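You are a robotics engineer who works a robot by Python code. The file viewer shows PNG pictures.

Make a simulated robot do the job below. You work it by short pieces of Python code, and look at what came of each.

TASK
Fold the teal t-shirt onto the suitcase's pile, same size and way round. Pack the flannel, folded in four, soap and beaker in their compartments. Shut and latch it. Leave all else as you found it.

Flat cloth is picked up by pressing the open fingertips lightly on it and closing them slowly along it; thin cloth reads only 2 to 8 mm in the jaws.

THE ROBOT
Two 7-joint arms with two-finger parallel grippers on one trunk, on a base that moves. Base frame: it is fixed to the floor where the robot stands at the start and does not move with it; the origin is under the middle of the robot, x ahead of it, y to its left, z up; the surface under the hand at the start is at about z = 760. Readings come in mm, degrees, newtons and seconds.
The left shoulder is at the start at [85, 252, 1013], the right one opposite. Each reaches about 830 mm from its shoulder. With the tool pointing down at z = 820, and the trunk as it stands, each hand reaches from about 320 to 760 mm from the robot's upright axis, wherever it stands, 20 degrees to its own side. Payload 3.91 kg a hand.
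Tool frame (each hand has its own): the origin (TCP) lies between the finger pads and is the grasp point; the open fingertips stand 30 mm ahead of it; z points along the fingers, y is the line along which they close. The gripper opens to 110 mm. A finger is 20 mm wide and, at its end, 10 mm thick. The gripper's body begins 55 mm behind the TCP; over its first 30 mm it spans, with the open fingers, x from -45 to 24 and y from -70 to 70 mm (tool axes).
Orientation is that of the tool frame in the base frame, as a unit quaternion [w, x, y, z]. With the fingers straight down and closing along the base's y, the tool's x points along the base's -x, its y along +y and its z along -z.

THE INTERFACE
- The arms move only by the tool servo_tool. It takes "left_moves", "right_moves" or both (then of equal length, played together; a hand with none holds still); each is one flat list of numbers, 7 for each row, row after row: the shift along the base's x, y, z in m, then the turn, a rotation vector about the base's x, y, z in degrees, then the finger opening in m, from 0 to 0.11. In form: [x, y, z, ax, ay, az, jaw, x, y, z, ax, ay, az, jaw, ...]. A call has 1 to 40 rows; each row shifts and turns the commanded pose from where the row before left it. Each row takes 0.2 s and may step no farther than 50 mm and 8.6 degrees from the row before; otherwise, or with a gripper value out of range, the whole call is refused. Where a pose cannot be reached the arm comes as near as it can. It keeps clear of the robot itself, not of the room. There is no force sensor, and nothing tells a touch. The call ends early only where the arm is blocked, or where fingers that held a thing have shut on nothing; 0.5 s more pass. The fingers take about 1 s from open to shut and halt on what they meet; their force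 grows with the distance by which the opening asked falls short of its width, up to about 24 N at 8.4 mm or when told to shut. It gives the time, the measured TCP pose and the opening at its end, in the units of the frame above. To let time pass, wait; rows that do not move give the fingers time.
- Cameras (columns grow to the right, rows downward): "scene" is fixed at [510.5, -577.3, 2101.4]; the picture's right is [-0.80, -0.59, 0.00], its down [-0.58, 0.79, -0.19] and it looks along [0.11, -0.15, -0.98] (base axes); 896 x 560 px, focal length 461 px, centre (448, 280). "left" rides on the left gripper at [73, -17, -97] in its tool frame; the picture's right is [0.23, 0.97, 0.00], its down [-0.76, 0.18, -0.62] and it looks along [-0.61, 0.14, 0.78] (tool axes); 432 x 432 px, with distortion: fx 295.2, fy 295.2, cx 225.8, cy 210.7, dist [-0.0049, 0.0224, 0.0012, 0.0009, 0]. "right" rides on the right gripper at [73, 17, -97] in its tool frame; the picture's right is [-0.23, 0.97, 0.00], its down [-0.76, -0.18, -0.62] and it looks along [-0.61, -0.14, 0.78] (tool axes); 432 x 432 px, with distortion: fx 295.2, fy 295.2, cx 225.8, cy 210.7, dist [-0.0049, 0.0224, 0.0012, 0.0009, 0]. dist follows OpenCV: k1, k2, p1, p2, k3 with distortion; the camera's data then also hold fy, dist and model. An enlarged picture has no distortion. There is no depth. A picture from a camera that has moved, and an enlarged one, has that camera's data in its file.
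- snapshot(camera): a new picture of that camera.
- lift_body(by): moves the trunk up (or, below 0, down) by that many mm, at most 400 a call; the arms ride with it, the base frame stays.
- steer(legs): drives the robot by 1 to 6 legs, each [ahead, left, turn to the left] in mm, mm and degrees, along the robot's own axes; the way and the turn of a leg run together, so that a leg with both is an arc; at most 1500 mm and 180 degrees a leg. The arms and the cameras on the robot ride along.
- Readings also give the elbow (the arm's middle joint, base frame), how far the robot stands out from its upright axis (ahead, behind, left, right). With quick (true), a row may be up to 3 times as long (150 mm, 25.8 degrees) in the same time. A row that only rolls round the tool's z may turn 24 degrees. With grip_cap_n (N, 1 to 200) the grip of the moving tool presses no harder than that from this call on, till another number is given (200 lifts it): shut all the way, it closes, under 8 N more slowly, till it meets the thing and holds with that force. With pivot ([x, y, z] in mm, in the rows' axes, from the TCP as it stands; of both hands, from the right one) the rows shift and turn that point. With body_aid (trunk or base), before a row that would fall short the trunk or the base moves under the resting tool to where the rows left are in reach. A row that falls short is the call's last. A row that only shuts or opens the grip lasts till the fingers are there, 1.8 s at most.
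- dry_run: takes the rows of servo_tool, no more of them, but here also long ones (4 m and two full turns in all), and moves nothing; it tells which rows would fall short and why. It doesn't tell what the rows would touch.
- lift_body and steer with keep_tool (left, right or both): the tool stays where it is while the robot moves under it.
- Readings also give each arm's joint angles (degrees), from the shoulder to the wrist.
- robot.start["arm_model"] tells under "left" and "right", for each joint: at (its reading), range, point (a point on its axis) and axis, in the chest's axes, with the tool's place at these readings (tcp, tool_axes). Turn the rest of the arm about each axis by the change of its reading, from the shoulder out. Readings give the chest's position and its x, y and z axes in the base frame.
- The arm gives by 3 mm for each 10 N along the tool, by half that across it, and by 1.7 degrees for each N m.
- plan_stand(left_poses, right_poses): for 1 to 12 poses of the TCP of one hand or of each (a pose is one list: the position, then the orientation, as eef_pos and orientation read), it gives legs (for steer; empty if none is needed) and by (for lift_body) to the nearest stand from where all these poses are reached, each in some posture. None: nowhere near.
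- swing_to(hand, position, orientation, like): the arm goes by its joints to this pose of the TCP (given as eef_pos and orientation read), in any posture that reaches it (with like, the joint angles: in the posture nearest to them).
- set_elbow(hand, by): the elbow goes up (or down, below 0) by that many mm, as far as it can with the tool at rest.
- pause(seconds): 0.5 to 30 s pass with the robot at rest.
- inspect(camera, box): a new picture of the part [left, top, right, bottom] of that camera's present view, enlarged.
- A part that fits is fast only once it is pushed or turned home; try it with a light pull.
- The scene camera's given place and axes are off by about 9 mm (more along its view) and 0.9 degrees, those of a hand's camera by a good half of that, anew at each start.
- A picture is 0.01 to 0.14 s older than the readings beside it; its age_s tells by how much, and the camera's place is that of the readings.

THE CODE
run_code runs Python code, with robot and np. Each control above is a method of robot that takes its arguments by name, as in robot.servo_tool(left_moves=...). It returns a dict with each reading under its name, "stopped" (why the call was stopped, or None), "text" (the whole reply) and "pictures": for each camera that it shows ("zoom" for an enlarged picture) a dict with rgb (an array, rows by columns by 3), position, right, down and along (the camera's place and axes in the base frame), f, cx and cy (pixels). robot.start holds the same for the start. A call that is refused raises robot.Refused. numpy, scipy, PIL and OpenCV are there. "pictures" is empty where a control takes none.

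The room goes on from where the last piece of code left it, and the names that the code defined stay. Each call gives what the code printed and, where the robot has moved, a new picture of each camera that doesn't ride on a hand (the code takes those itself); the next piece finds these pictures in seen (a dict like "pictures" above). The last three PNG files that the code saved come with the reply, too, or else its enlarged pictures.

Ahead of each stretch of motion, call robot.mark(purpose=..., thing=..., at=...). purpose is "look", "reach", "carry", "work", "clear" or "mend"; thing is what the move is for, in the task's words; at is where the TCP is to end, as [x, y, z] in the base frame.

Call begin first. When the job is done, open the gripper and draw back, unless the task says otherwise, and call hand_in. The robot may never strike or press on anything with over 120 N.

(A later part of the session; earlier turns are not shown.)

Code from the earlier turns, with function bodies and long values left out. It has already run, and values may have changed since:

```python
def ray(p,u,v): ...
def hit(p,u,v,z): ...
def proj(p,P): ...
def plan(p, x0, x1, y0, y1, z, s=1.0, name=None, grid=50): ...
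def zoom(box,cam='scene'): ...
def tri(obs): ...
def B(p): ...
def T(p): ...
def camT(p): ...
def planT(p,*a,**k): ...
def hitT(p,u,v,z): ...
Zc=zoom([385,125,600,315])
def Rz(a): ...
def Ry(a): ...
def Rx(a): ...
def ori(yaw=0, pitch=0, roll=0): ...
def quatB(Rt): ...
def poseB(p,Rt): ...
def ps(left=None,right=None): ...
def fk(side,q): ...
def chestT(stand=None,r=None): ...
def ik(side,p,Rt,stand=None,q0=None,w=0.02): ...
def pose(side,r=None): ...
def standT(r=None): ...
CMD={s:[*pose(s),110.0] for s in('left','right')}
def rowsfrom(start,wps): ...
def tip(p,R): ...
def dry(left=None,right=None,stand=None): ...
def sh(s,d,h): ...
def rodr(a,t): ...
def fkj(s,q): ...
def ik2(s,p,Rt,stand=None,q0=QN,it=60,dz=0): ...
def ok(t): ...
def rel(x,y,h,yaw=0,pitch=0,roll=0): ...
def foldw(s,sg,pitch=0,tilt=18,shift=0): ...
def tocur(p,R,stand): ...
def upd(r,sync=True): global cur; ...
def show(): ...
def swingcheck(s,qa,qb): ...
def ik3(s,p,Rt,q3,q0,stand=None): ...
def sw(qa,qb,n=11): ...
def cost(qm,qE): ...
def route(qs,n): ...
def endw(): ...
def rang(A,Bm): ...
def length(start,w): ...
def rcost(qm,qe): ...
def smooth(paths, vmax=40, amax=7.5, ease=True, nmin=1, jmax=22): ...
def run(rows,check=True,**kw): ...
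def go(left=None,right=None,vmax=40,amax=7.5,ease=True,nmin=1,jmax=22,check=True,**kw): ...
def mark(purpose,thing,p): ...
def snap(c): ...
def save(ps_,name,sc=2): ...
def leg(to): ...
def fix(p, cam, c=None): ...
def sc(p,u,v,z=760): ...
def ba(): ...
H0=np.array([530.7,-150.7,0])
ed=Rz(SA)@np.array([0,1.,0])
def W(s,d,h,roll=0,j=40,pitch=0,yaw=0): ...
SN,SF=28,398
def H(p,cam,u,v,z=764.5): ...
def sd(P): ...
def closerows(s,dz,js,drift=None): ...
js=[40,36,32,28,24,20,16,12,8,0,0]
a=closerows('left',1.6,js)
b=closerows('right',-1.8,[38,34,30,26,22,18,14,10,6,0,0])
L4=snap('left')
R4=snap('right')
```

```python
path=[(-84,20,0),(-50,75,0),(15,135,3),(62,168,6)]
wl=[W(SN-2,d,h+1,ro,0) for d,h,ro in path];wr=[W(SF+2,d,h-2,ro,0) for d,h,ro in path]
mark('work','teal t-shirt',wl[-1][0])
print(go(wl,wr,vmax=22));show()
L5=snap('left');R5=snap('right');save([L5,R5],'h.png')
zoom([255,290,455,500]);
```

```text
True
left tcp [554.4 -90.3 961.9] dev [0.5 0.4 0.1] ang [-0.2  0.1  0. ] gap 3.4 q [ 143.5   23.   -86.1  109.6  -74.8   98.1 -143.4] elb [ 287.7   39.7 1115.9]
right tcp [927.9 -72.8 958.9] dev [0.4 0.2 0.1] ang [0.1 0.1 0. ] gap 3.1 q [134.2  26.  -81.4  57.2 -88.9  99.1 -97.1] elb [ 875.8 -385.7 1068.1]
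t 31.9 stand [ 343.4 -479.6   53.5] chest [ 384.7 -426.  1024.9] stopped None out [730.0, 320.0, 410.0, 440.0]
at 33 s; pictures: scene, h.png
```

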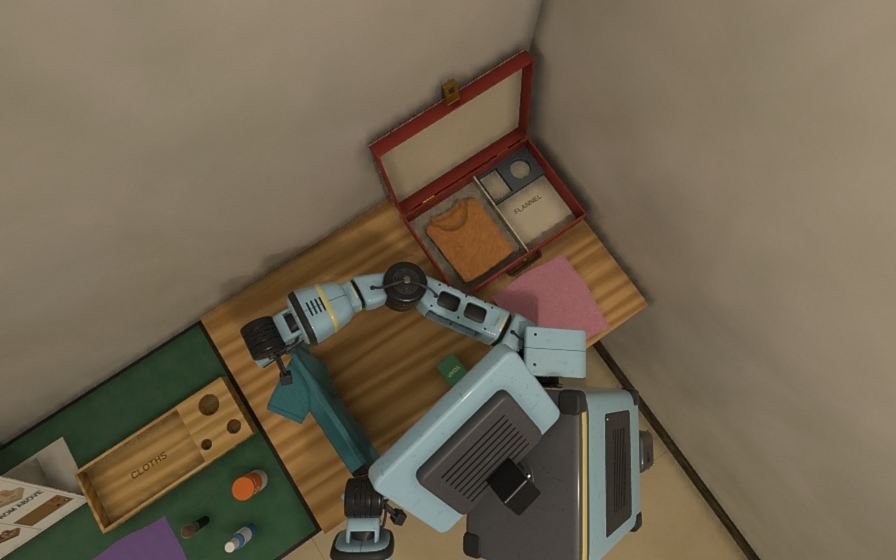

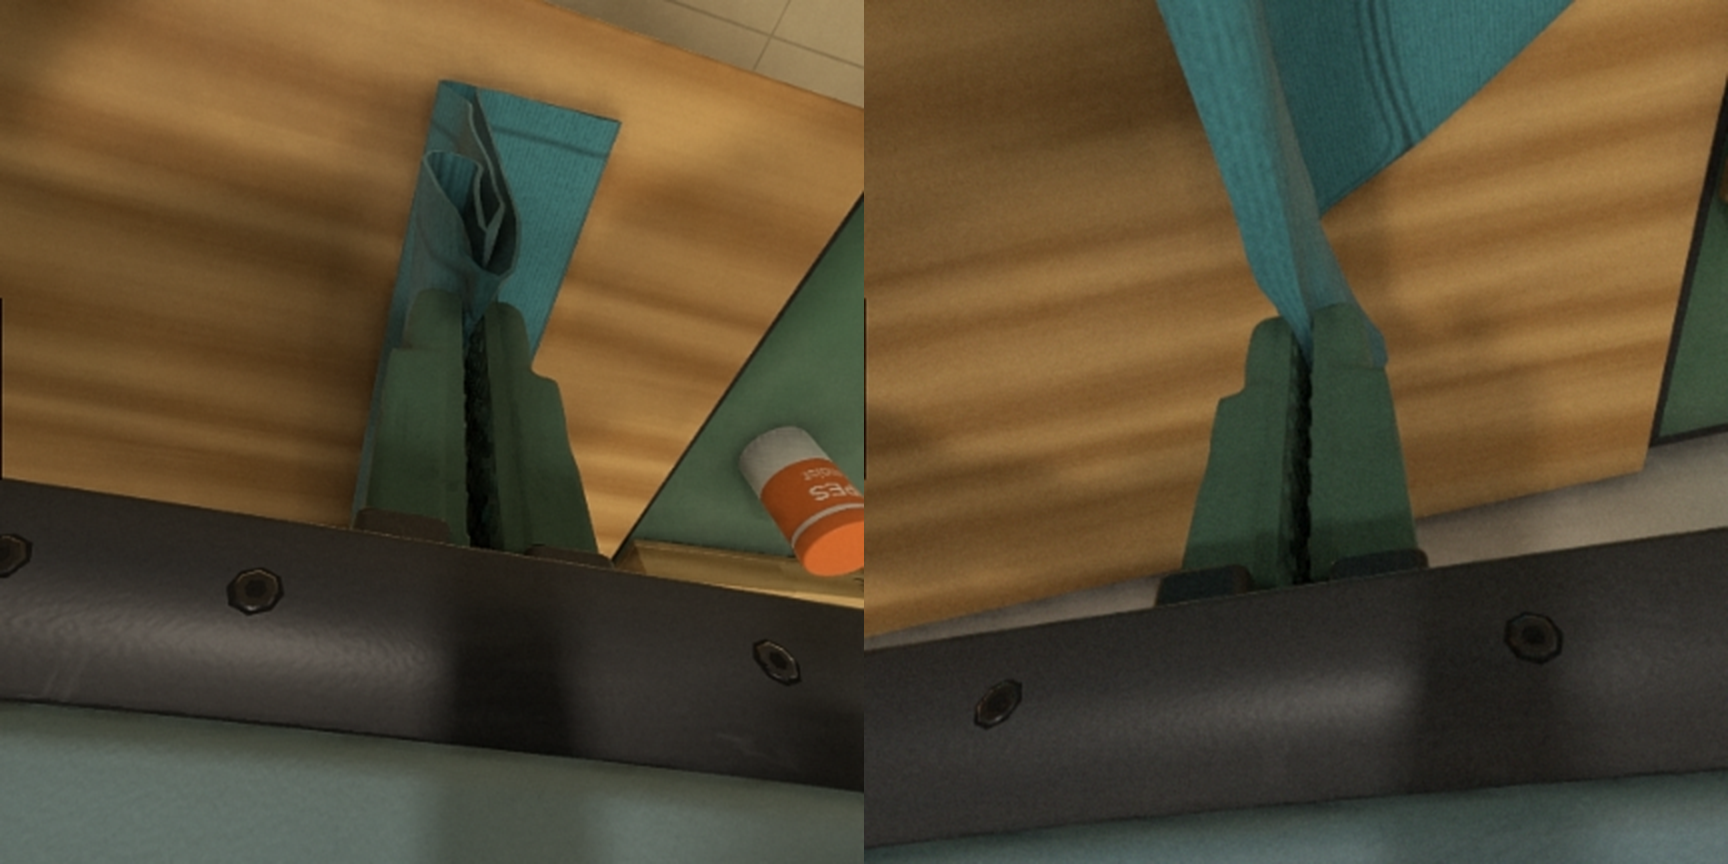

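```python
a=zoom([180,30,320,170],'left');b=zoom([265,335,390,480]);
```

```text
at 33 s; pictures: 374_zoom.png, 375_zoom.png
```

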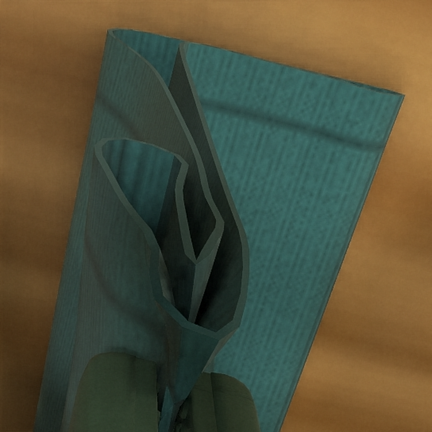

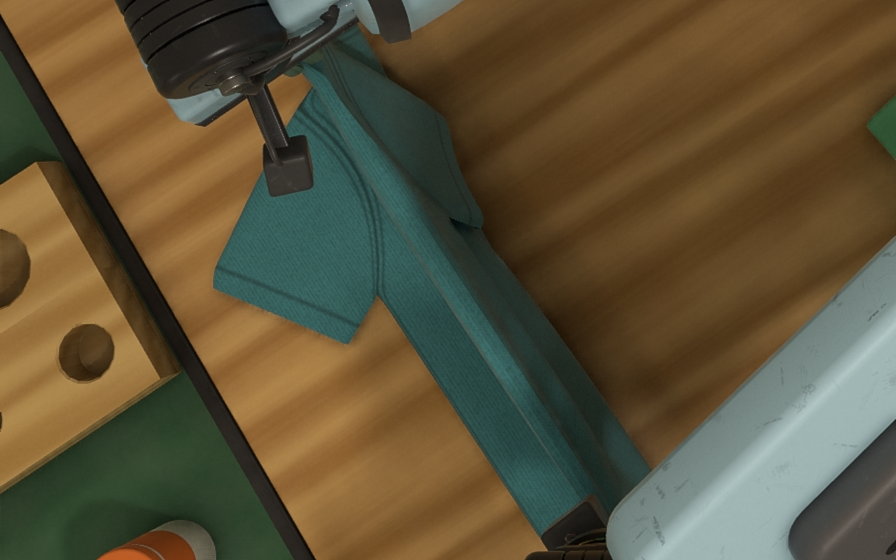

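```python
path=[(50,150,8),(-15,92,14),(-68,42,18),(-96,14,18),(-106,7,18)]
wl=[W(SN-2,d,h+1,ro,0) for d,h,ro in path];wr=[W(SF+2,d,h-2,ro,0) for d,h,ro in path]
mark('work','teal t-shirt',wl[-1][0])
print(go(wl,wr,vmax=[18,18,16,12,10]));show()
L6=snap('left');R6=snap('right');save([L6,R6],'h.png')
Zs2=zoom([255,290,455,500]);
```

```text
True
left tcp [ 562.5 -263.8  799.6] dev [0.4 0.8 0.1] ang [ 0.1 -0.1  0. ] gap 3.4 q [ 135.7   -8.7 -102.2  118.3  -91.7   90.4 -104.7] elb [ 445.1  -53.  1069. ]
right tcp [ 935.2 -246.3  796.3] dev [-0.5  0.7 -0.2] ang [ 0.1 -0.  -0.1] gap 3.1 q [113.3  67.1 -82.1 107.1 -95.3  70.6 -89.3] elb [ 925.7 -613.4  986.9]
t 36.6 stand [ 343.4 -479.5   53.5] chest [ 384.4 -426.3 1026. ] stopped None out [580.0, 320.0, 320.0, 620.0]
at 37 s; pictures: scene, h.png
```

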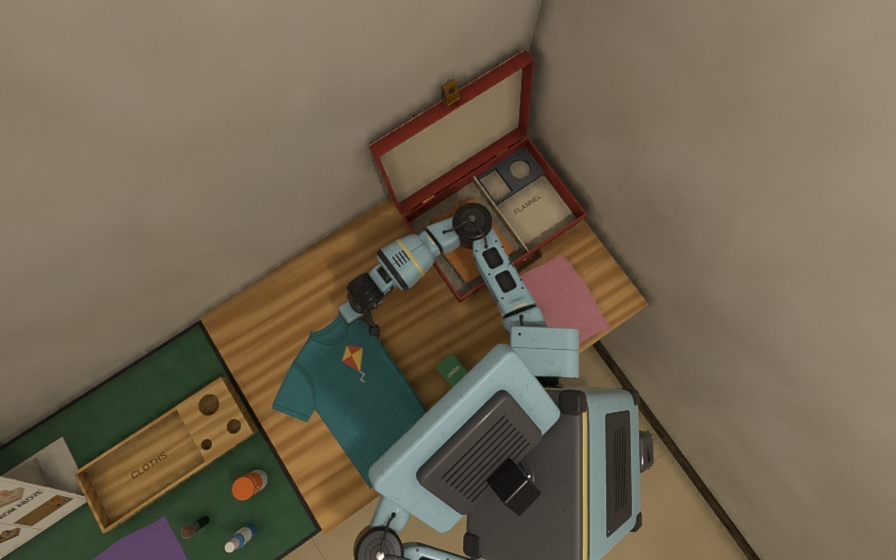

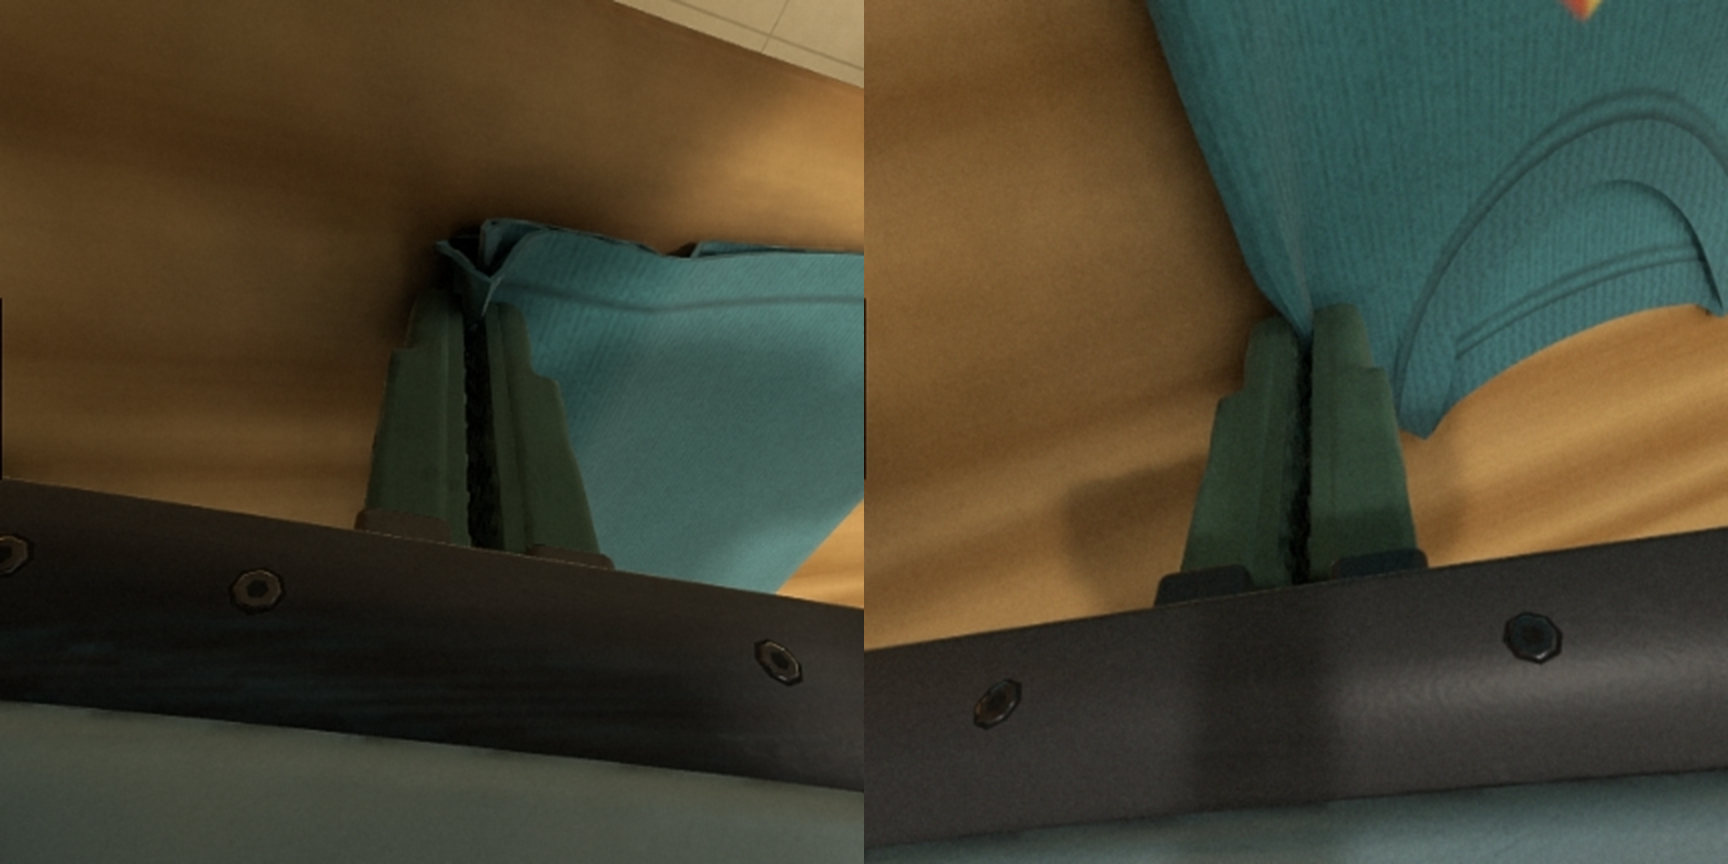

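```python
path=[(-109,9,18,14),(-114,13,18,26),(-118,45,12,30),(-70,85,4,40),(40,85,0,40)]
wl=[W(SN-2,d,h+1,ro,j) for d,h,ro,j in path];wr=[W(SF+2,d,h-2,ro,j) for d,h,ro,j in path]
mark('clear','teal t-shirt',wl[-1][0])
print(go(wl,wr,vmax=[4,5,20,35,40],jmax=10));show()
L7=snap('left');R7=snap('right');save([L7,R7],'h.png')
Zs3=zoom([255,290,455,500]);
plan(fix(Zs3,'scene'),490,1020,-350,130,766,1.7,'shirt.png',50);
```

```text
True
left tcp [ 555.2 -109.1  878.4] dev [ 0.4  0.4 -0.6] ang [ 0.  -0.1 -0.2] gap 41.1 q [ 133.4   23.8  -89.4  114.2  -81.4   90.4 -140.6] elb [ 291.8   51.9 1062.1]
right tcp [928.6 -91.7 875.9] dev [ 0.2  0.2 -0.1] ang [-0.1 -0.1  0.1] gap 40.8 q [127.   28.4 -84.   62.4 -91.7  97.2 -95.2] elb [ 885.5 -395.  1029. ]
t 39.3 stand [ 343.4 -479.6   53.5] chest [ 384.5 -426.5 1026.1] stopped None out [720.0, 320.0, 410.0, 460.0]
at 39 s; pictures: scene, h.png, shirt.png
```

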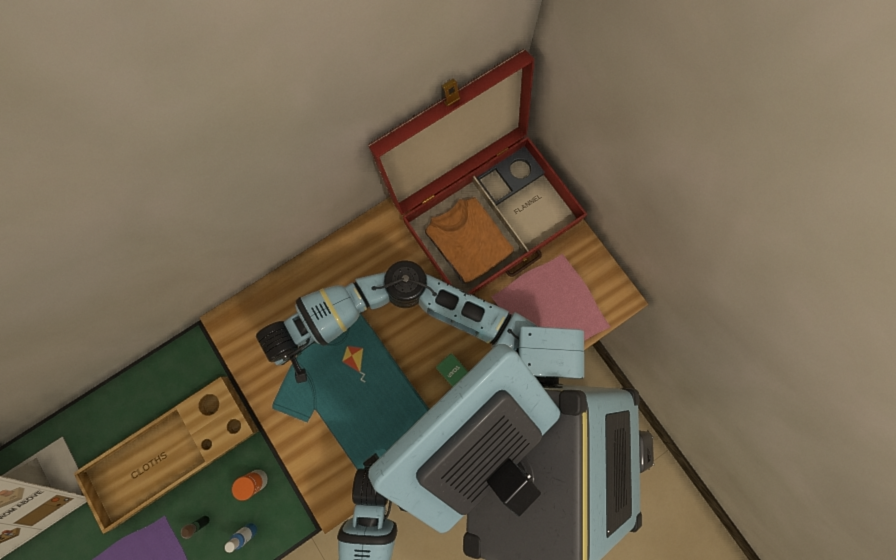

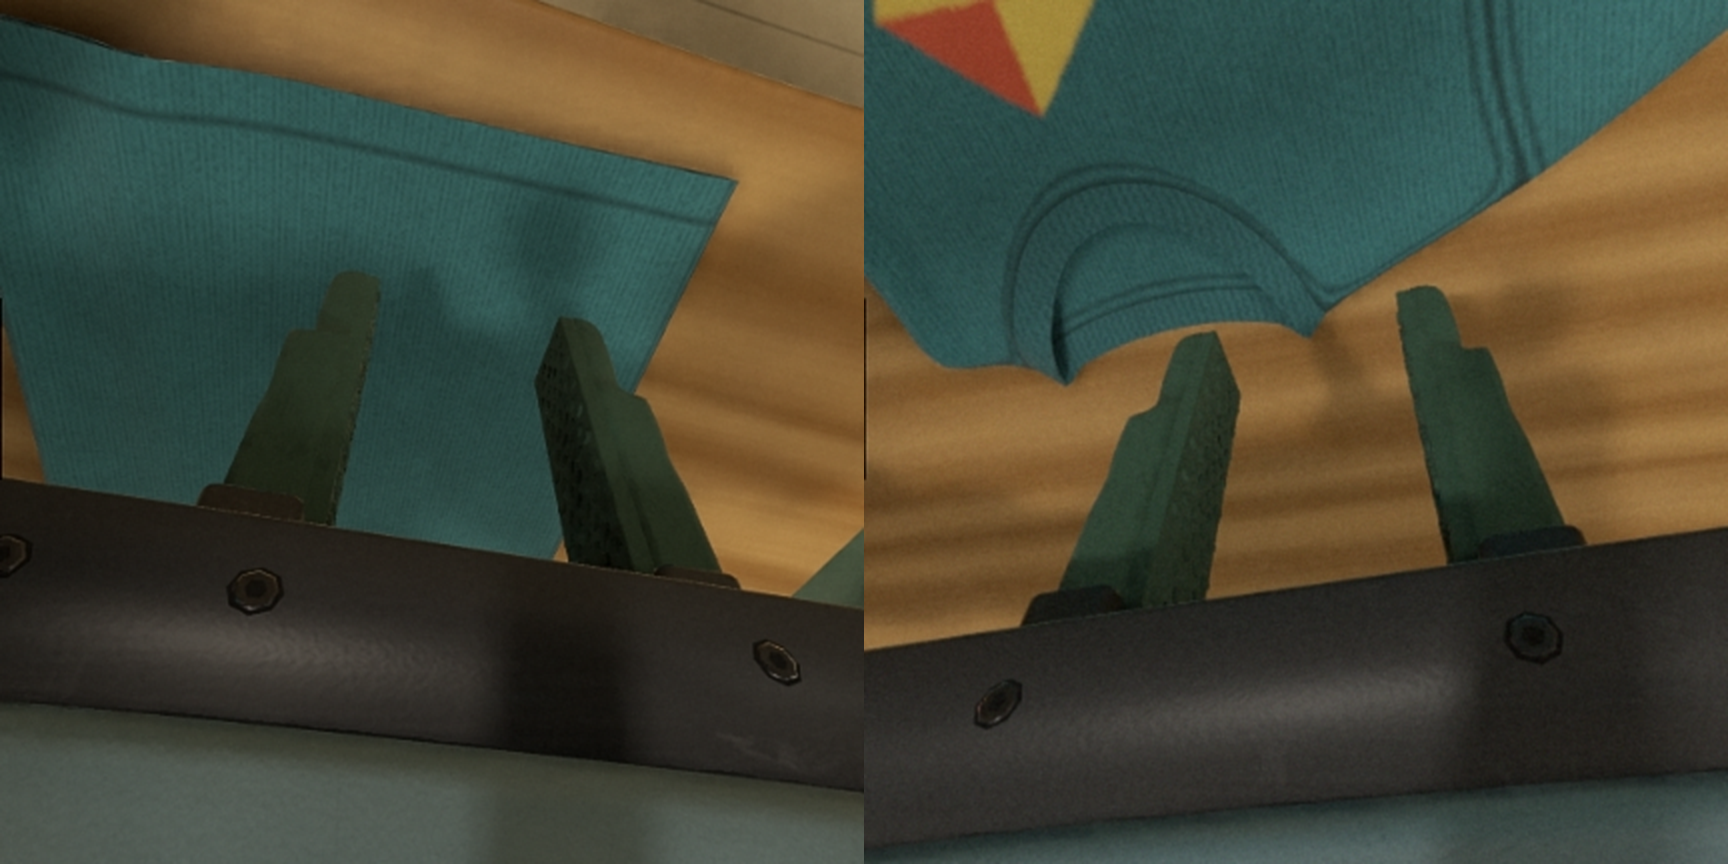

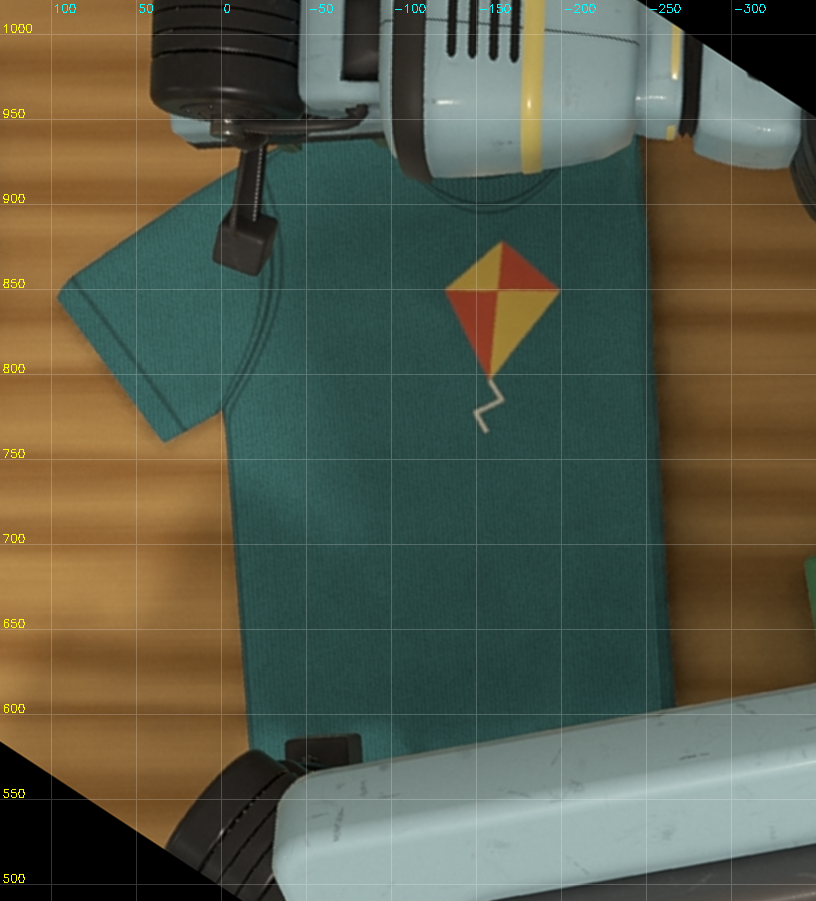

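```python
for nm,p,c,u,v,z in[('hemL',L7,'left',369,90.5,764.5),('hem',L7,'left',80,29,764.5),('sideL',L7,'left',279,275,764.5),('foldR',L7,'left',22,238,770),('foldR',L7,'left',2,165,770),
  ('colL',R7,'right',224,169,764.5),('colR',R7,'right',102,192,767),('shR',R7,'right',38,182,770),('foldR',R7,'right',3,143,770),('topL',R7,'right',335,88,764.5),('topL',R7,'right',430,17,764.5),('kitetop',R7,'right',90,59,765)]:
    P=H(p,c,u,v,z);print(nm,P,sd(P))
plan(fix(Zc,'scene'),770,1150,-960,-470,793,2.0,'case.png',50);
```

```text
hemL [519.  -20.6 764.5] [ -5.6 130.6]
hem [ 534.5 -210.7  764.5] [  1.  -60.1]
sideL [719.3  -5.8 764.5] [195.3 135.9]
foldR [ 727.4 -266.9  770. ] [ 191.  -125.3]
foldR [ 645.8 -270.2  770. ] [ 109.3 -124.8]
colL [ 973.1 -100.6  764.5] [444.3  29.3]
colR [ 974.8 -204.6  767. ] [441.1 -74.8]
shR [ 954.6 -248.7  770. ] [ 418.8 -117.9]
foldR [ 919.4 -254.3  770. ] [ 383.4 -121.8]
topL [925.2 -16.1 764.5] [400.4 115.9]
topL [895.1  35.7 764.5] [372.8 169. ]
kitetop [ 879.4 -169.1  765. ] [347.4 -34.8]
at 39 s; pictures: case.png
```

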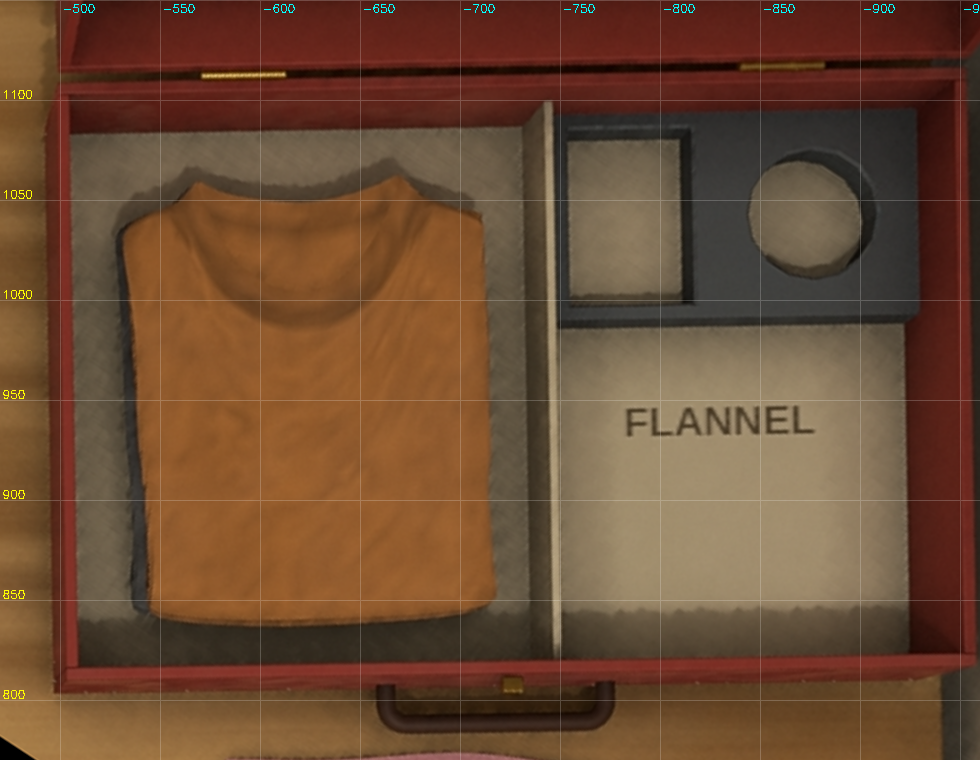

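```python
H0=H0-35*ed; SA=4.25
es=Rz(SA)@np.array([1.,0,0]); ed=Rz(SA)@np.array([0,1.,0])
print(sd([519,-20.6,0]),sd([973.1,-100.6,0]),sd([974.8,-204.6,0]),sd([925.2,-16.1,0]),sd([610,-266,0]),sd([930,-245,0]))
wl=[W(SN,91,25),W(SN,92,6),W(SN,92,-0.5)];wr=[W(SF-2,91,23),W(SF-2,92,3),W(SF-2,92,-4)]
mark('reach','teal t-shirt',wl[-1][0])
print(go(wl,wr,vmax=[30,15,4]));show()
L8=snap('left');R8=snap('right');save([L8,R8],'h.png')
```

```text
[ -1.1 165.6] [445.8  52.2] [439.8 -51.7] [404.3 140. ] [ 71.5 -85.9] [392.2 -88.6]
True
left tcp [553.8 -91.8 795.8] dev [0.4 0.  3.3] ang [ 0.2 -0.2  0. ] gap 38.5 q [ 125.1   25.3  -95.4  113.4  -92.1   85.  -141.2] elb [ 285.6   57.1 1013. ]
right tcp [920.1 -64.6 790.6] dev [-0.4 -0.   1.6] ang [ 0.1  0.  -0.1] gap 39.8 q [119.7  22.9 -85.9  55.1 -95.1  88.9 -98.5] elb [ 867.4 -368.4  988.1]
t 41.2 stand [ 343.4 -479.6   53.5] chest [ 384.1 -426.9 1026.1] stopped None out [740.0, 320.0, 430.0, 420.0]
at 41 s; pictures: scene, h.png
```

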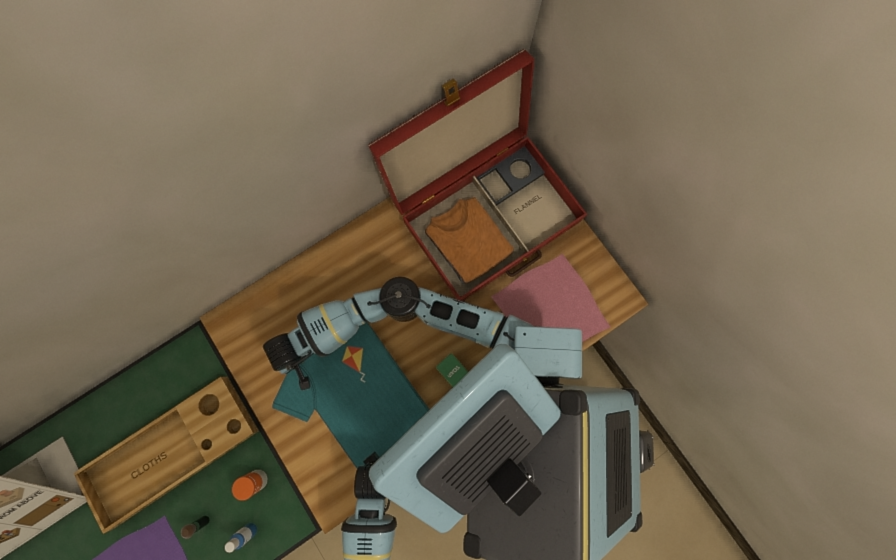

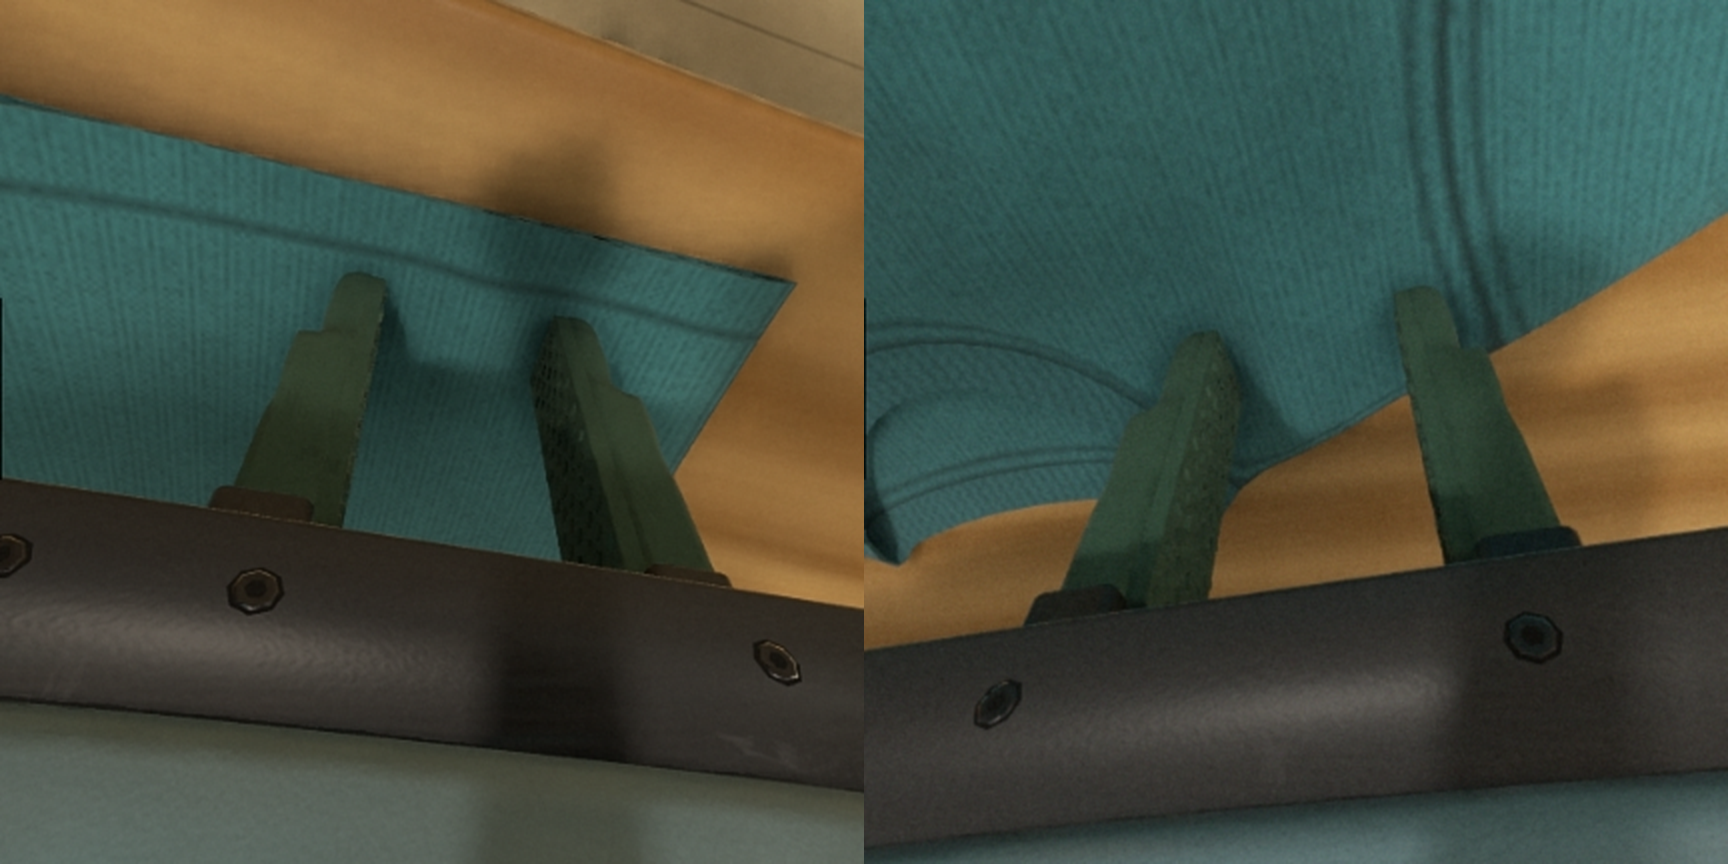

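```python
js=[36,32.5,29,25.5,22,18.5,15,11.5,8,0,0]
a=closerows('left',1.0,js,-ed);b=closerows('right',0,js,-ed)
mark('work','teal t-shirt',a[-1][0])
print(run({'left':a,'right':b}));show()
L9=snap('left');R9=snap('right');save([L9,R9],'h.png')
zoom([255,290,455,500]);
```

```text
True
left tcp [ 555.2 -109.   795.8] dev [0.4 0.8 2.3] ang [ 0.2 -0.4  0.1] gap 4.4 q [ 126.5   23.6  -96.3  115.2  -91.7   84.1 -137.5] elb [ 294.8   55.2 1017.2]
right tcp [921.  -82.1 790.3] dev [-0.7  0.4  1.3] ang [ 0.2 -0.1  0.2] gap 3.9 q [119.8  27.3 -85.7  62.1 -95.1  89.1 -96.3] elb [ 881.3 -389.   986. ]
t 43.5 stand [ 343.4 -479.6   53.5] chest [ 384.5 -426.  1023.9] stopped None out [720.0, 320.0, 420.0, 450.0]
at 44 s; pictures: scene, h.png
```

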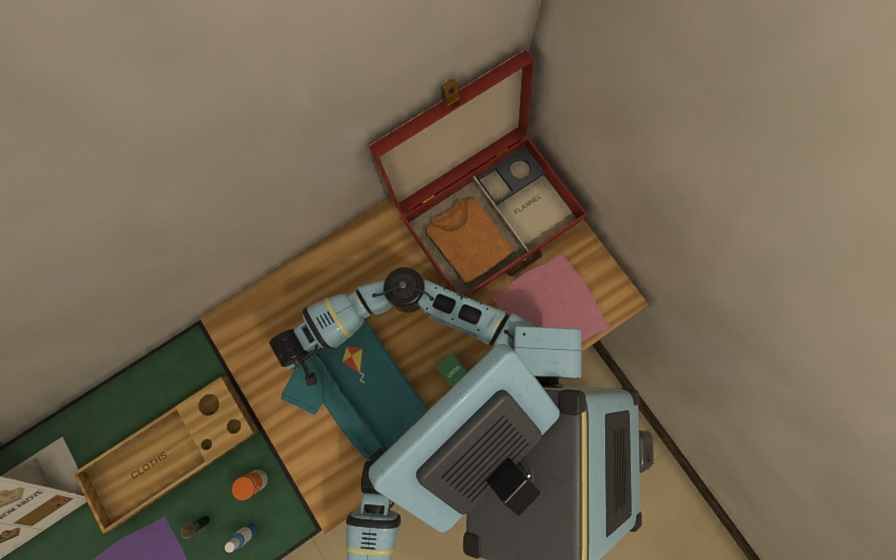

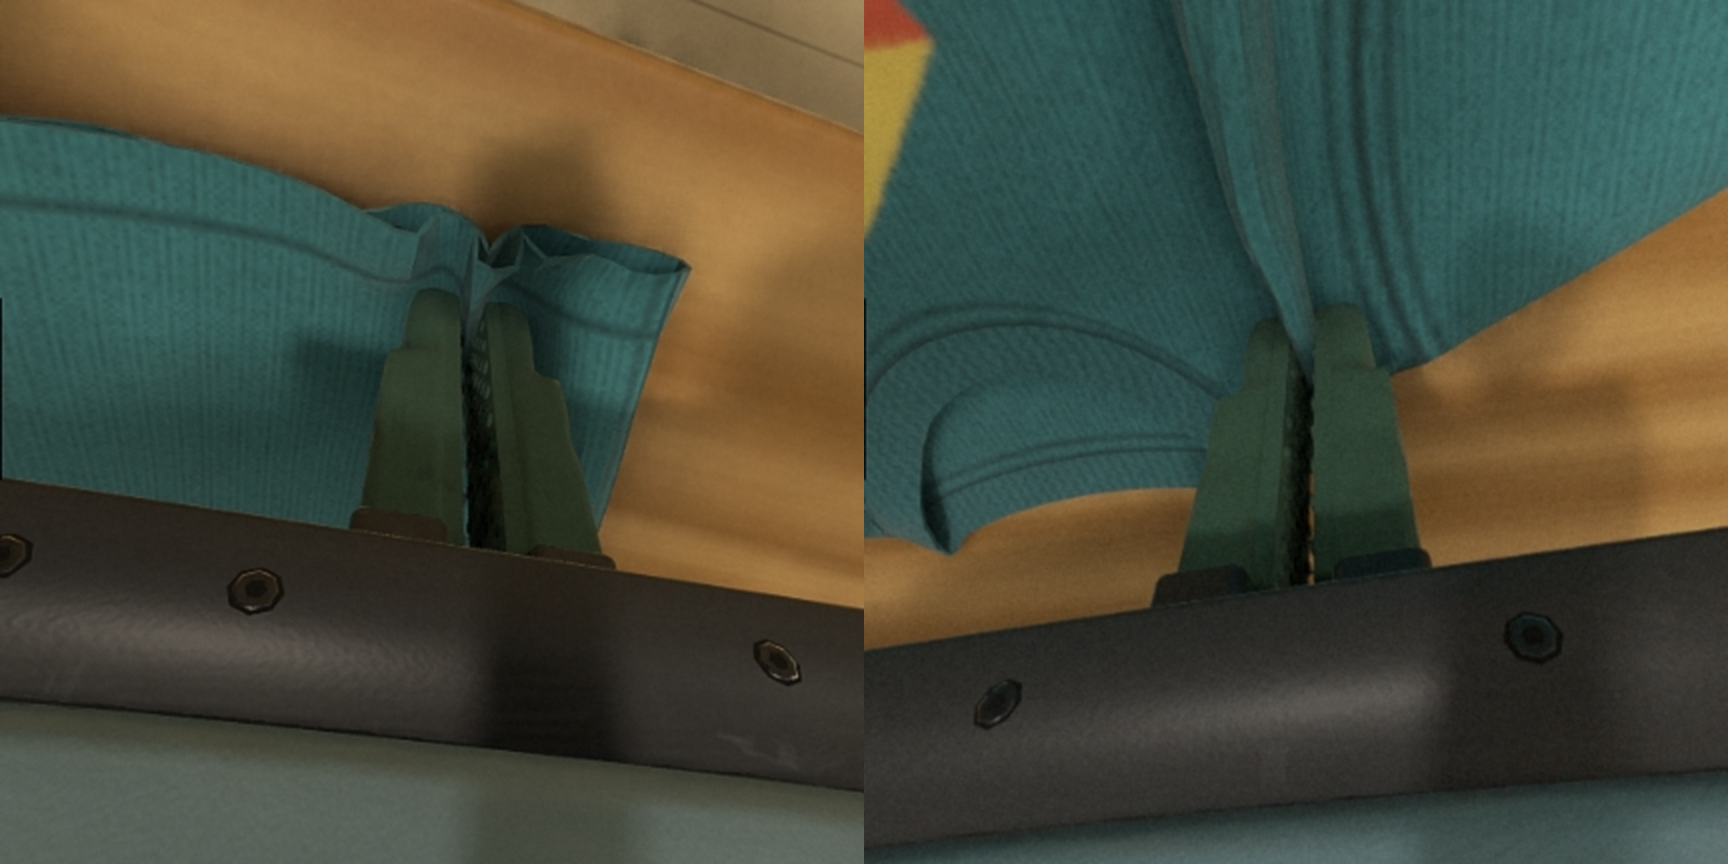

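```python
path=[(67,20,0),(33,75,0),(-26,128,-3),(-78,162,-6)]
wl=[W(SN-2,d,h+1,ro,0) for d,h,ro in path];wr=[W(SF,d,h-2,ro,0) for d,h,ro in path]
path2=[(-68,147,-8),(-13,90,-14),(36,44,-18),(68,17,-18),(81,9,-18)]
wl2=[W(SN-2,d,h+1,ro,0) for d,h,ro in path2];wr2=[W(SF,d,h-2,ro,0) for d,h,ro in path2]
t=dry(wl+wl2,wr+wr2);print(t)
if ok(t):
    mark('work','teal t-shirt',wl[-1][0])
    print(go(wl,wr,vmax=22));show()
    L10=snap('left');R10=snap('right');save([L10,R10],'h.png')
    zoom([285,295,445,470]);
```

```text
every row is in reach
True
left tcp [ 563.9 -258.7  955.6] dev [ 0.1 -0.3 -0.2] ang [-0.3  0.  -0. ] gap 4.4 q [ 140.2    7.1  -78.8  115.2  -67.6   89.7 -118.8] elb [ 371.9    1.4 1108. ]
right tcp [ 933.9 -231.1  953.3] dev [-0.9 -0.3  0.5] ang [0.4 0.1 0.1] gap 3.9 q [141.6  49.2 -92.6  88.2 -79.4 105.9 -91.2] elb [ 920.6 -515.3 1082. ]
t 46.4 stand [ 343.4 -479.6   53.5] chest [ 384.5 -426.3 1026.1] stopped None out [620.0, 320.0, 330.0, 550.0]
at 47 s; pictures: scene, h.png
```

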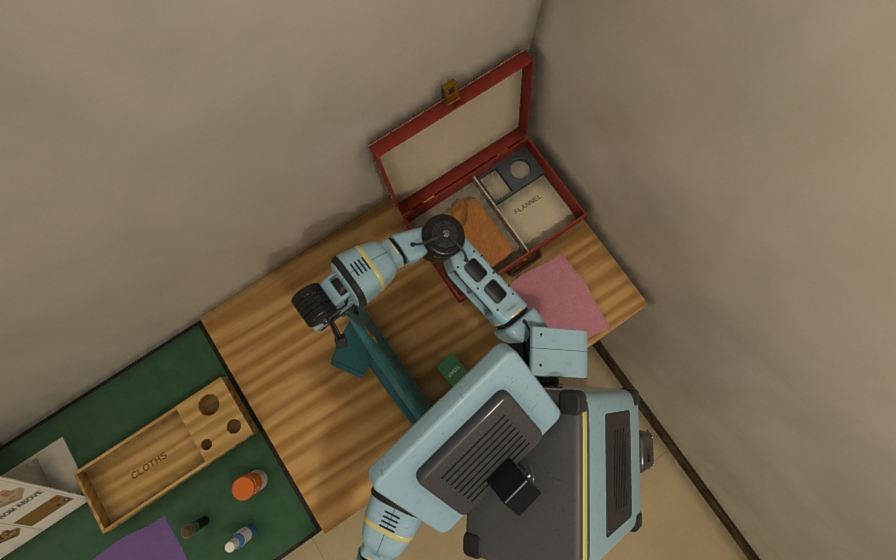

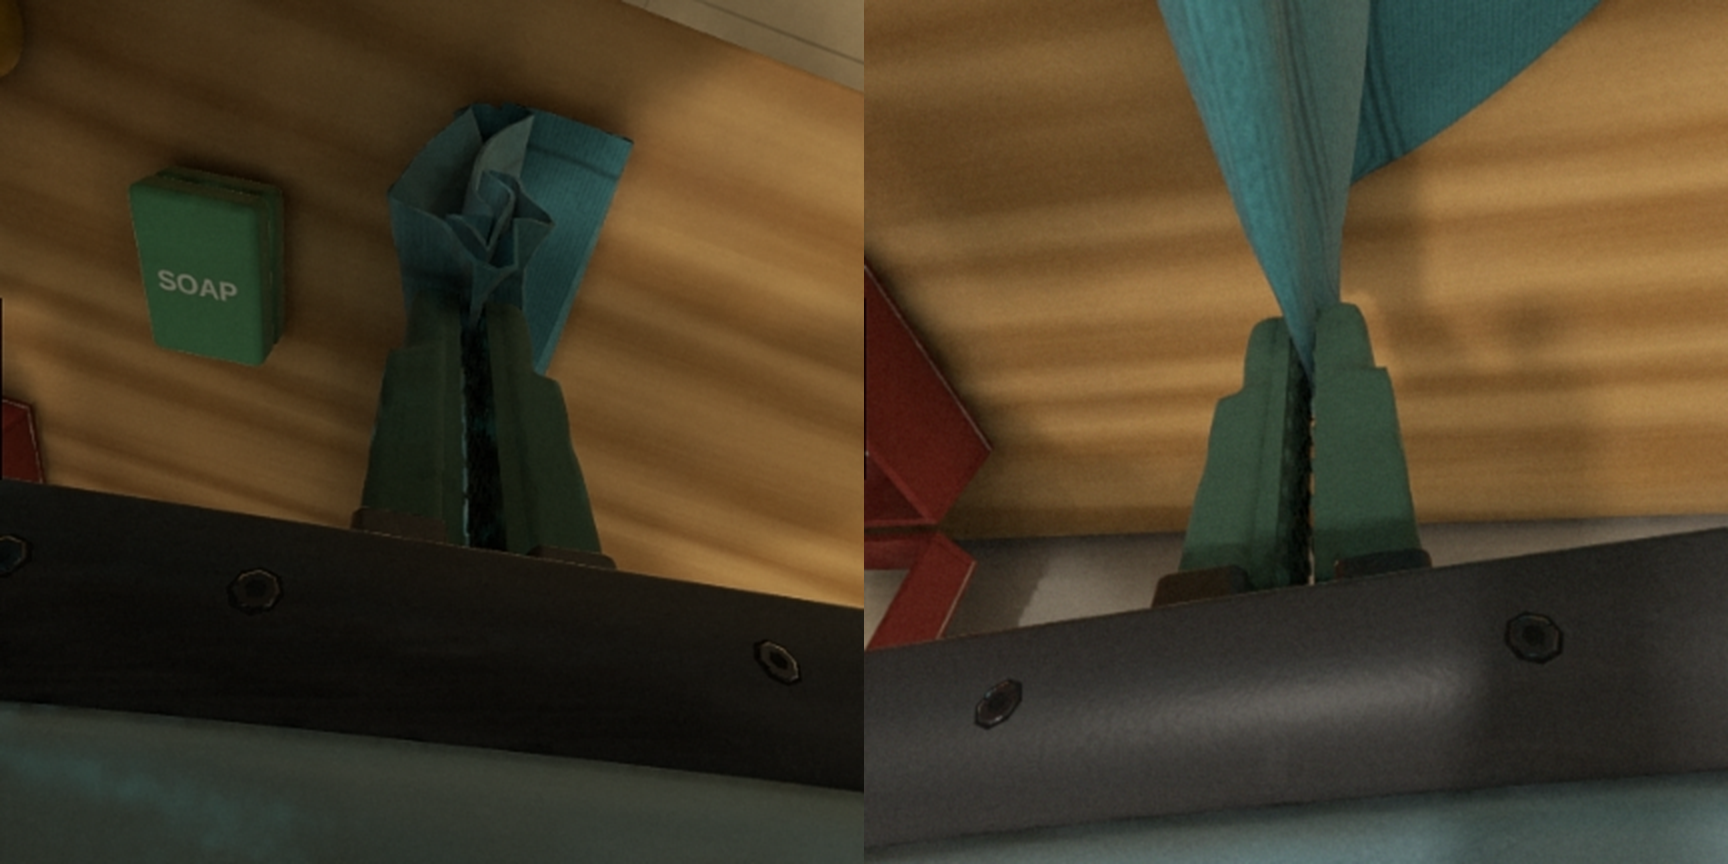

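```python
zoom([310,295,430,420]);zoom([175,35,335,195],'left');
```

```text
at 48 s; pictures: 406_zoom.png, 407_zoom.png
```

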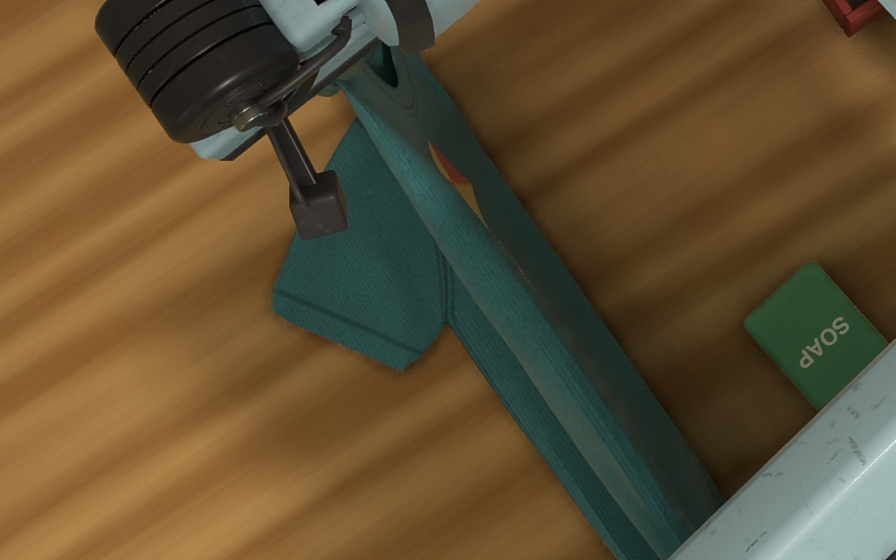

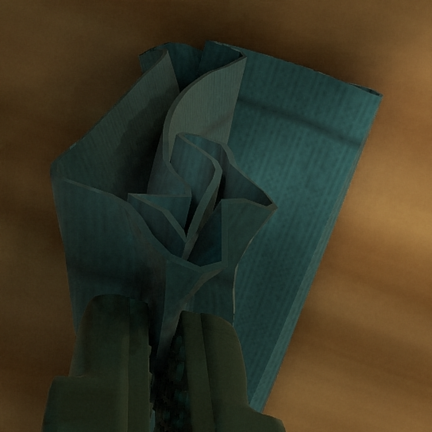

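```python
mark('work','teal t-shirt',wl2[-1][0])
print(go(wl2,wr2,vmax=[18,18,16,12,10]));show()
L11=snap('left');R11=snap('right');save([L11,R11],'h.png')
Zs4=zoom([255,290,455,500]);
plan(fix(Zs4,'scene'),490,1020,-350,130,770,1.7,'shirt.png',50);
```

```text
True
left tcp [551.5 -93.7 802. ] dev [-0.1 -0.   0.5] ang [ 0.3 -0.1  0.1] gap 4.4 q [ 118.5   30.6  -87.5  108.6  -79.9   82.4 -152.4] elb [254.5  63.9 980. ]
right tcp [922.7 -66.8 798.1] dev [ 0.1 -0.6 -0.4] ang [ 0.5 -0.1 -0.1] gap 3.9 q [ 123.7    3.5  -99.9   20.8  -88.2  101.3 -114. ] elb [ 788.3 -288.8  999.9]
t 51.6 stand [ 343.4 -479.6   53.5] chest [ 384.6 -426.1 1024.6] stopped None out [770.0, 320.0, 460.0, 320.0]
at 52 s; pictures: scene, h.png, shirt.png
```

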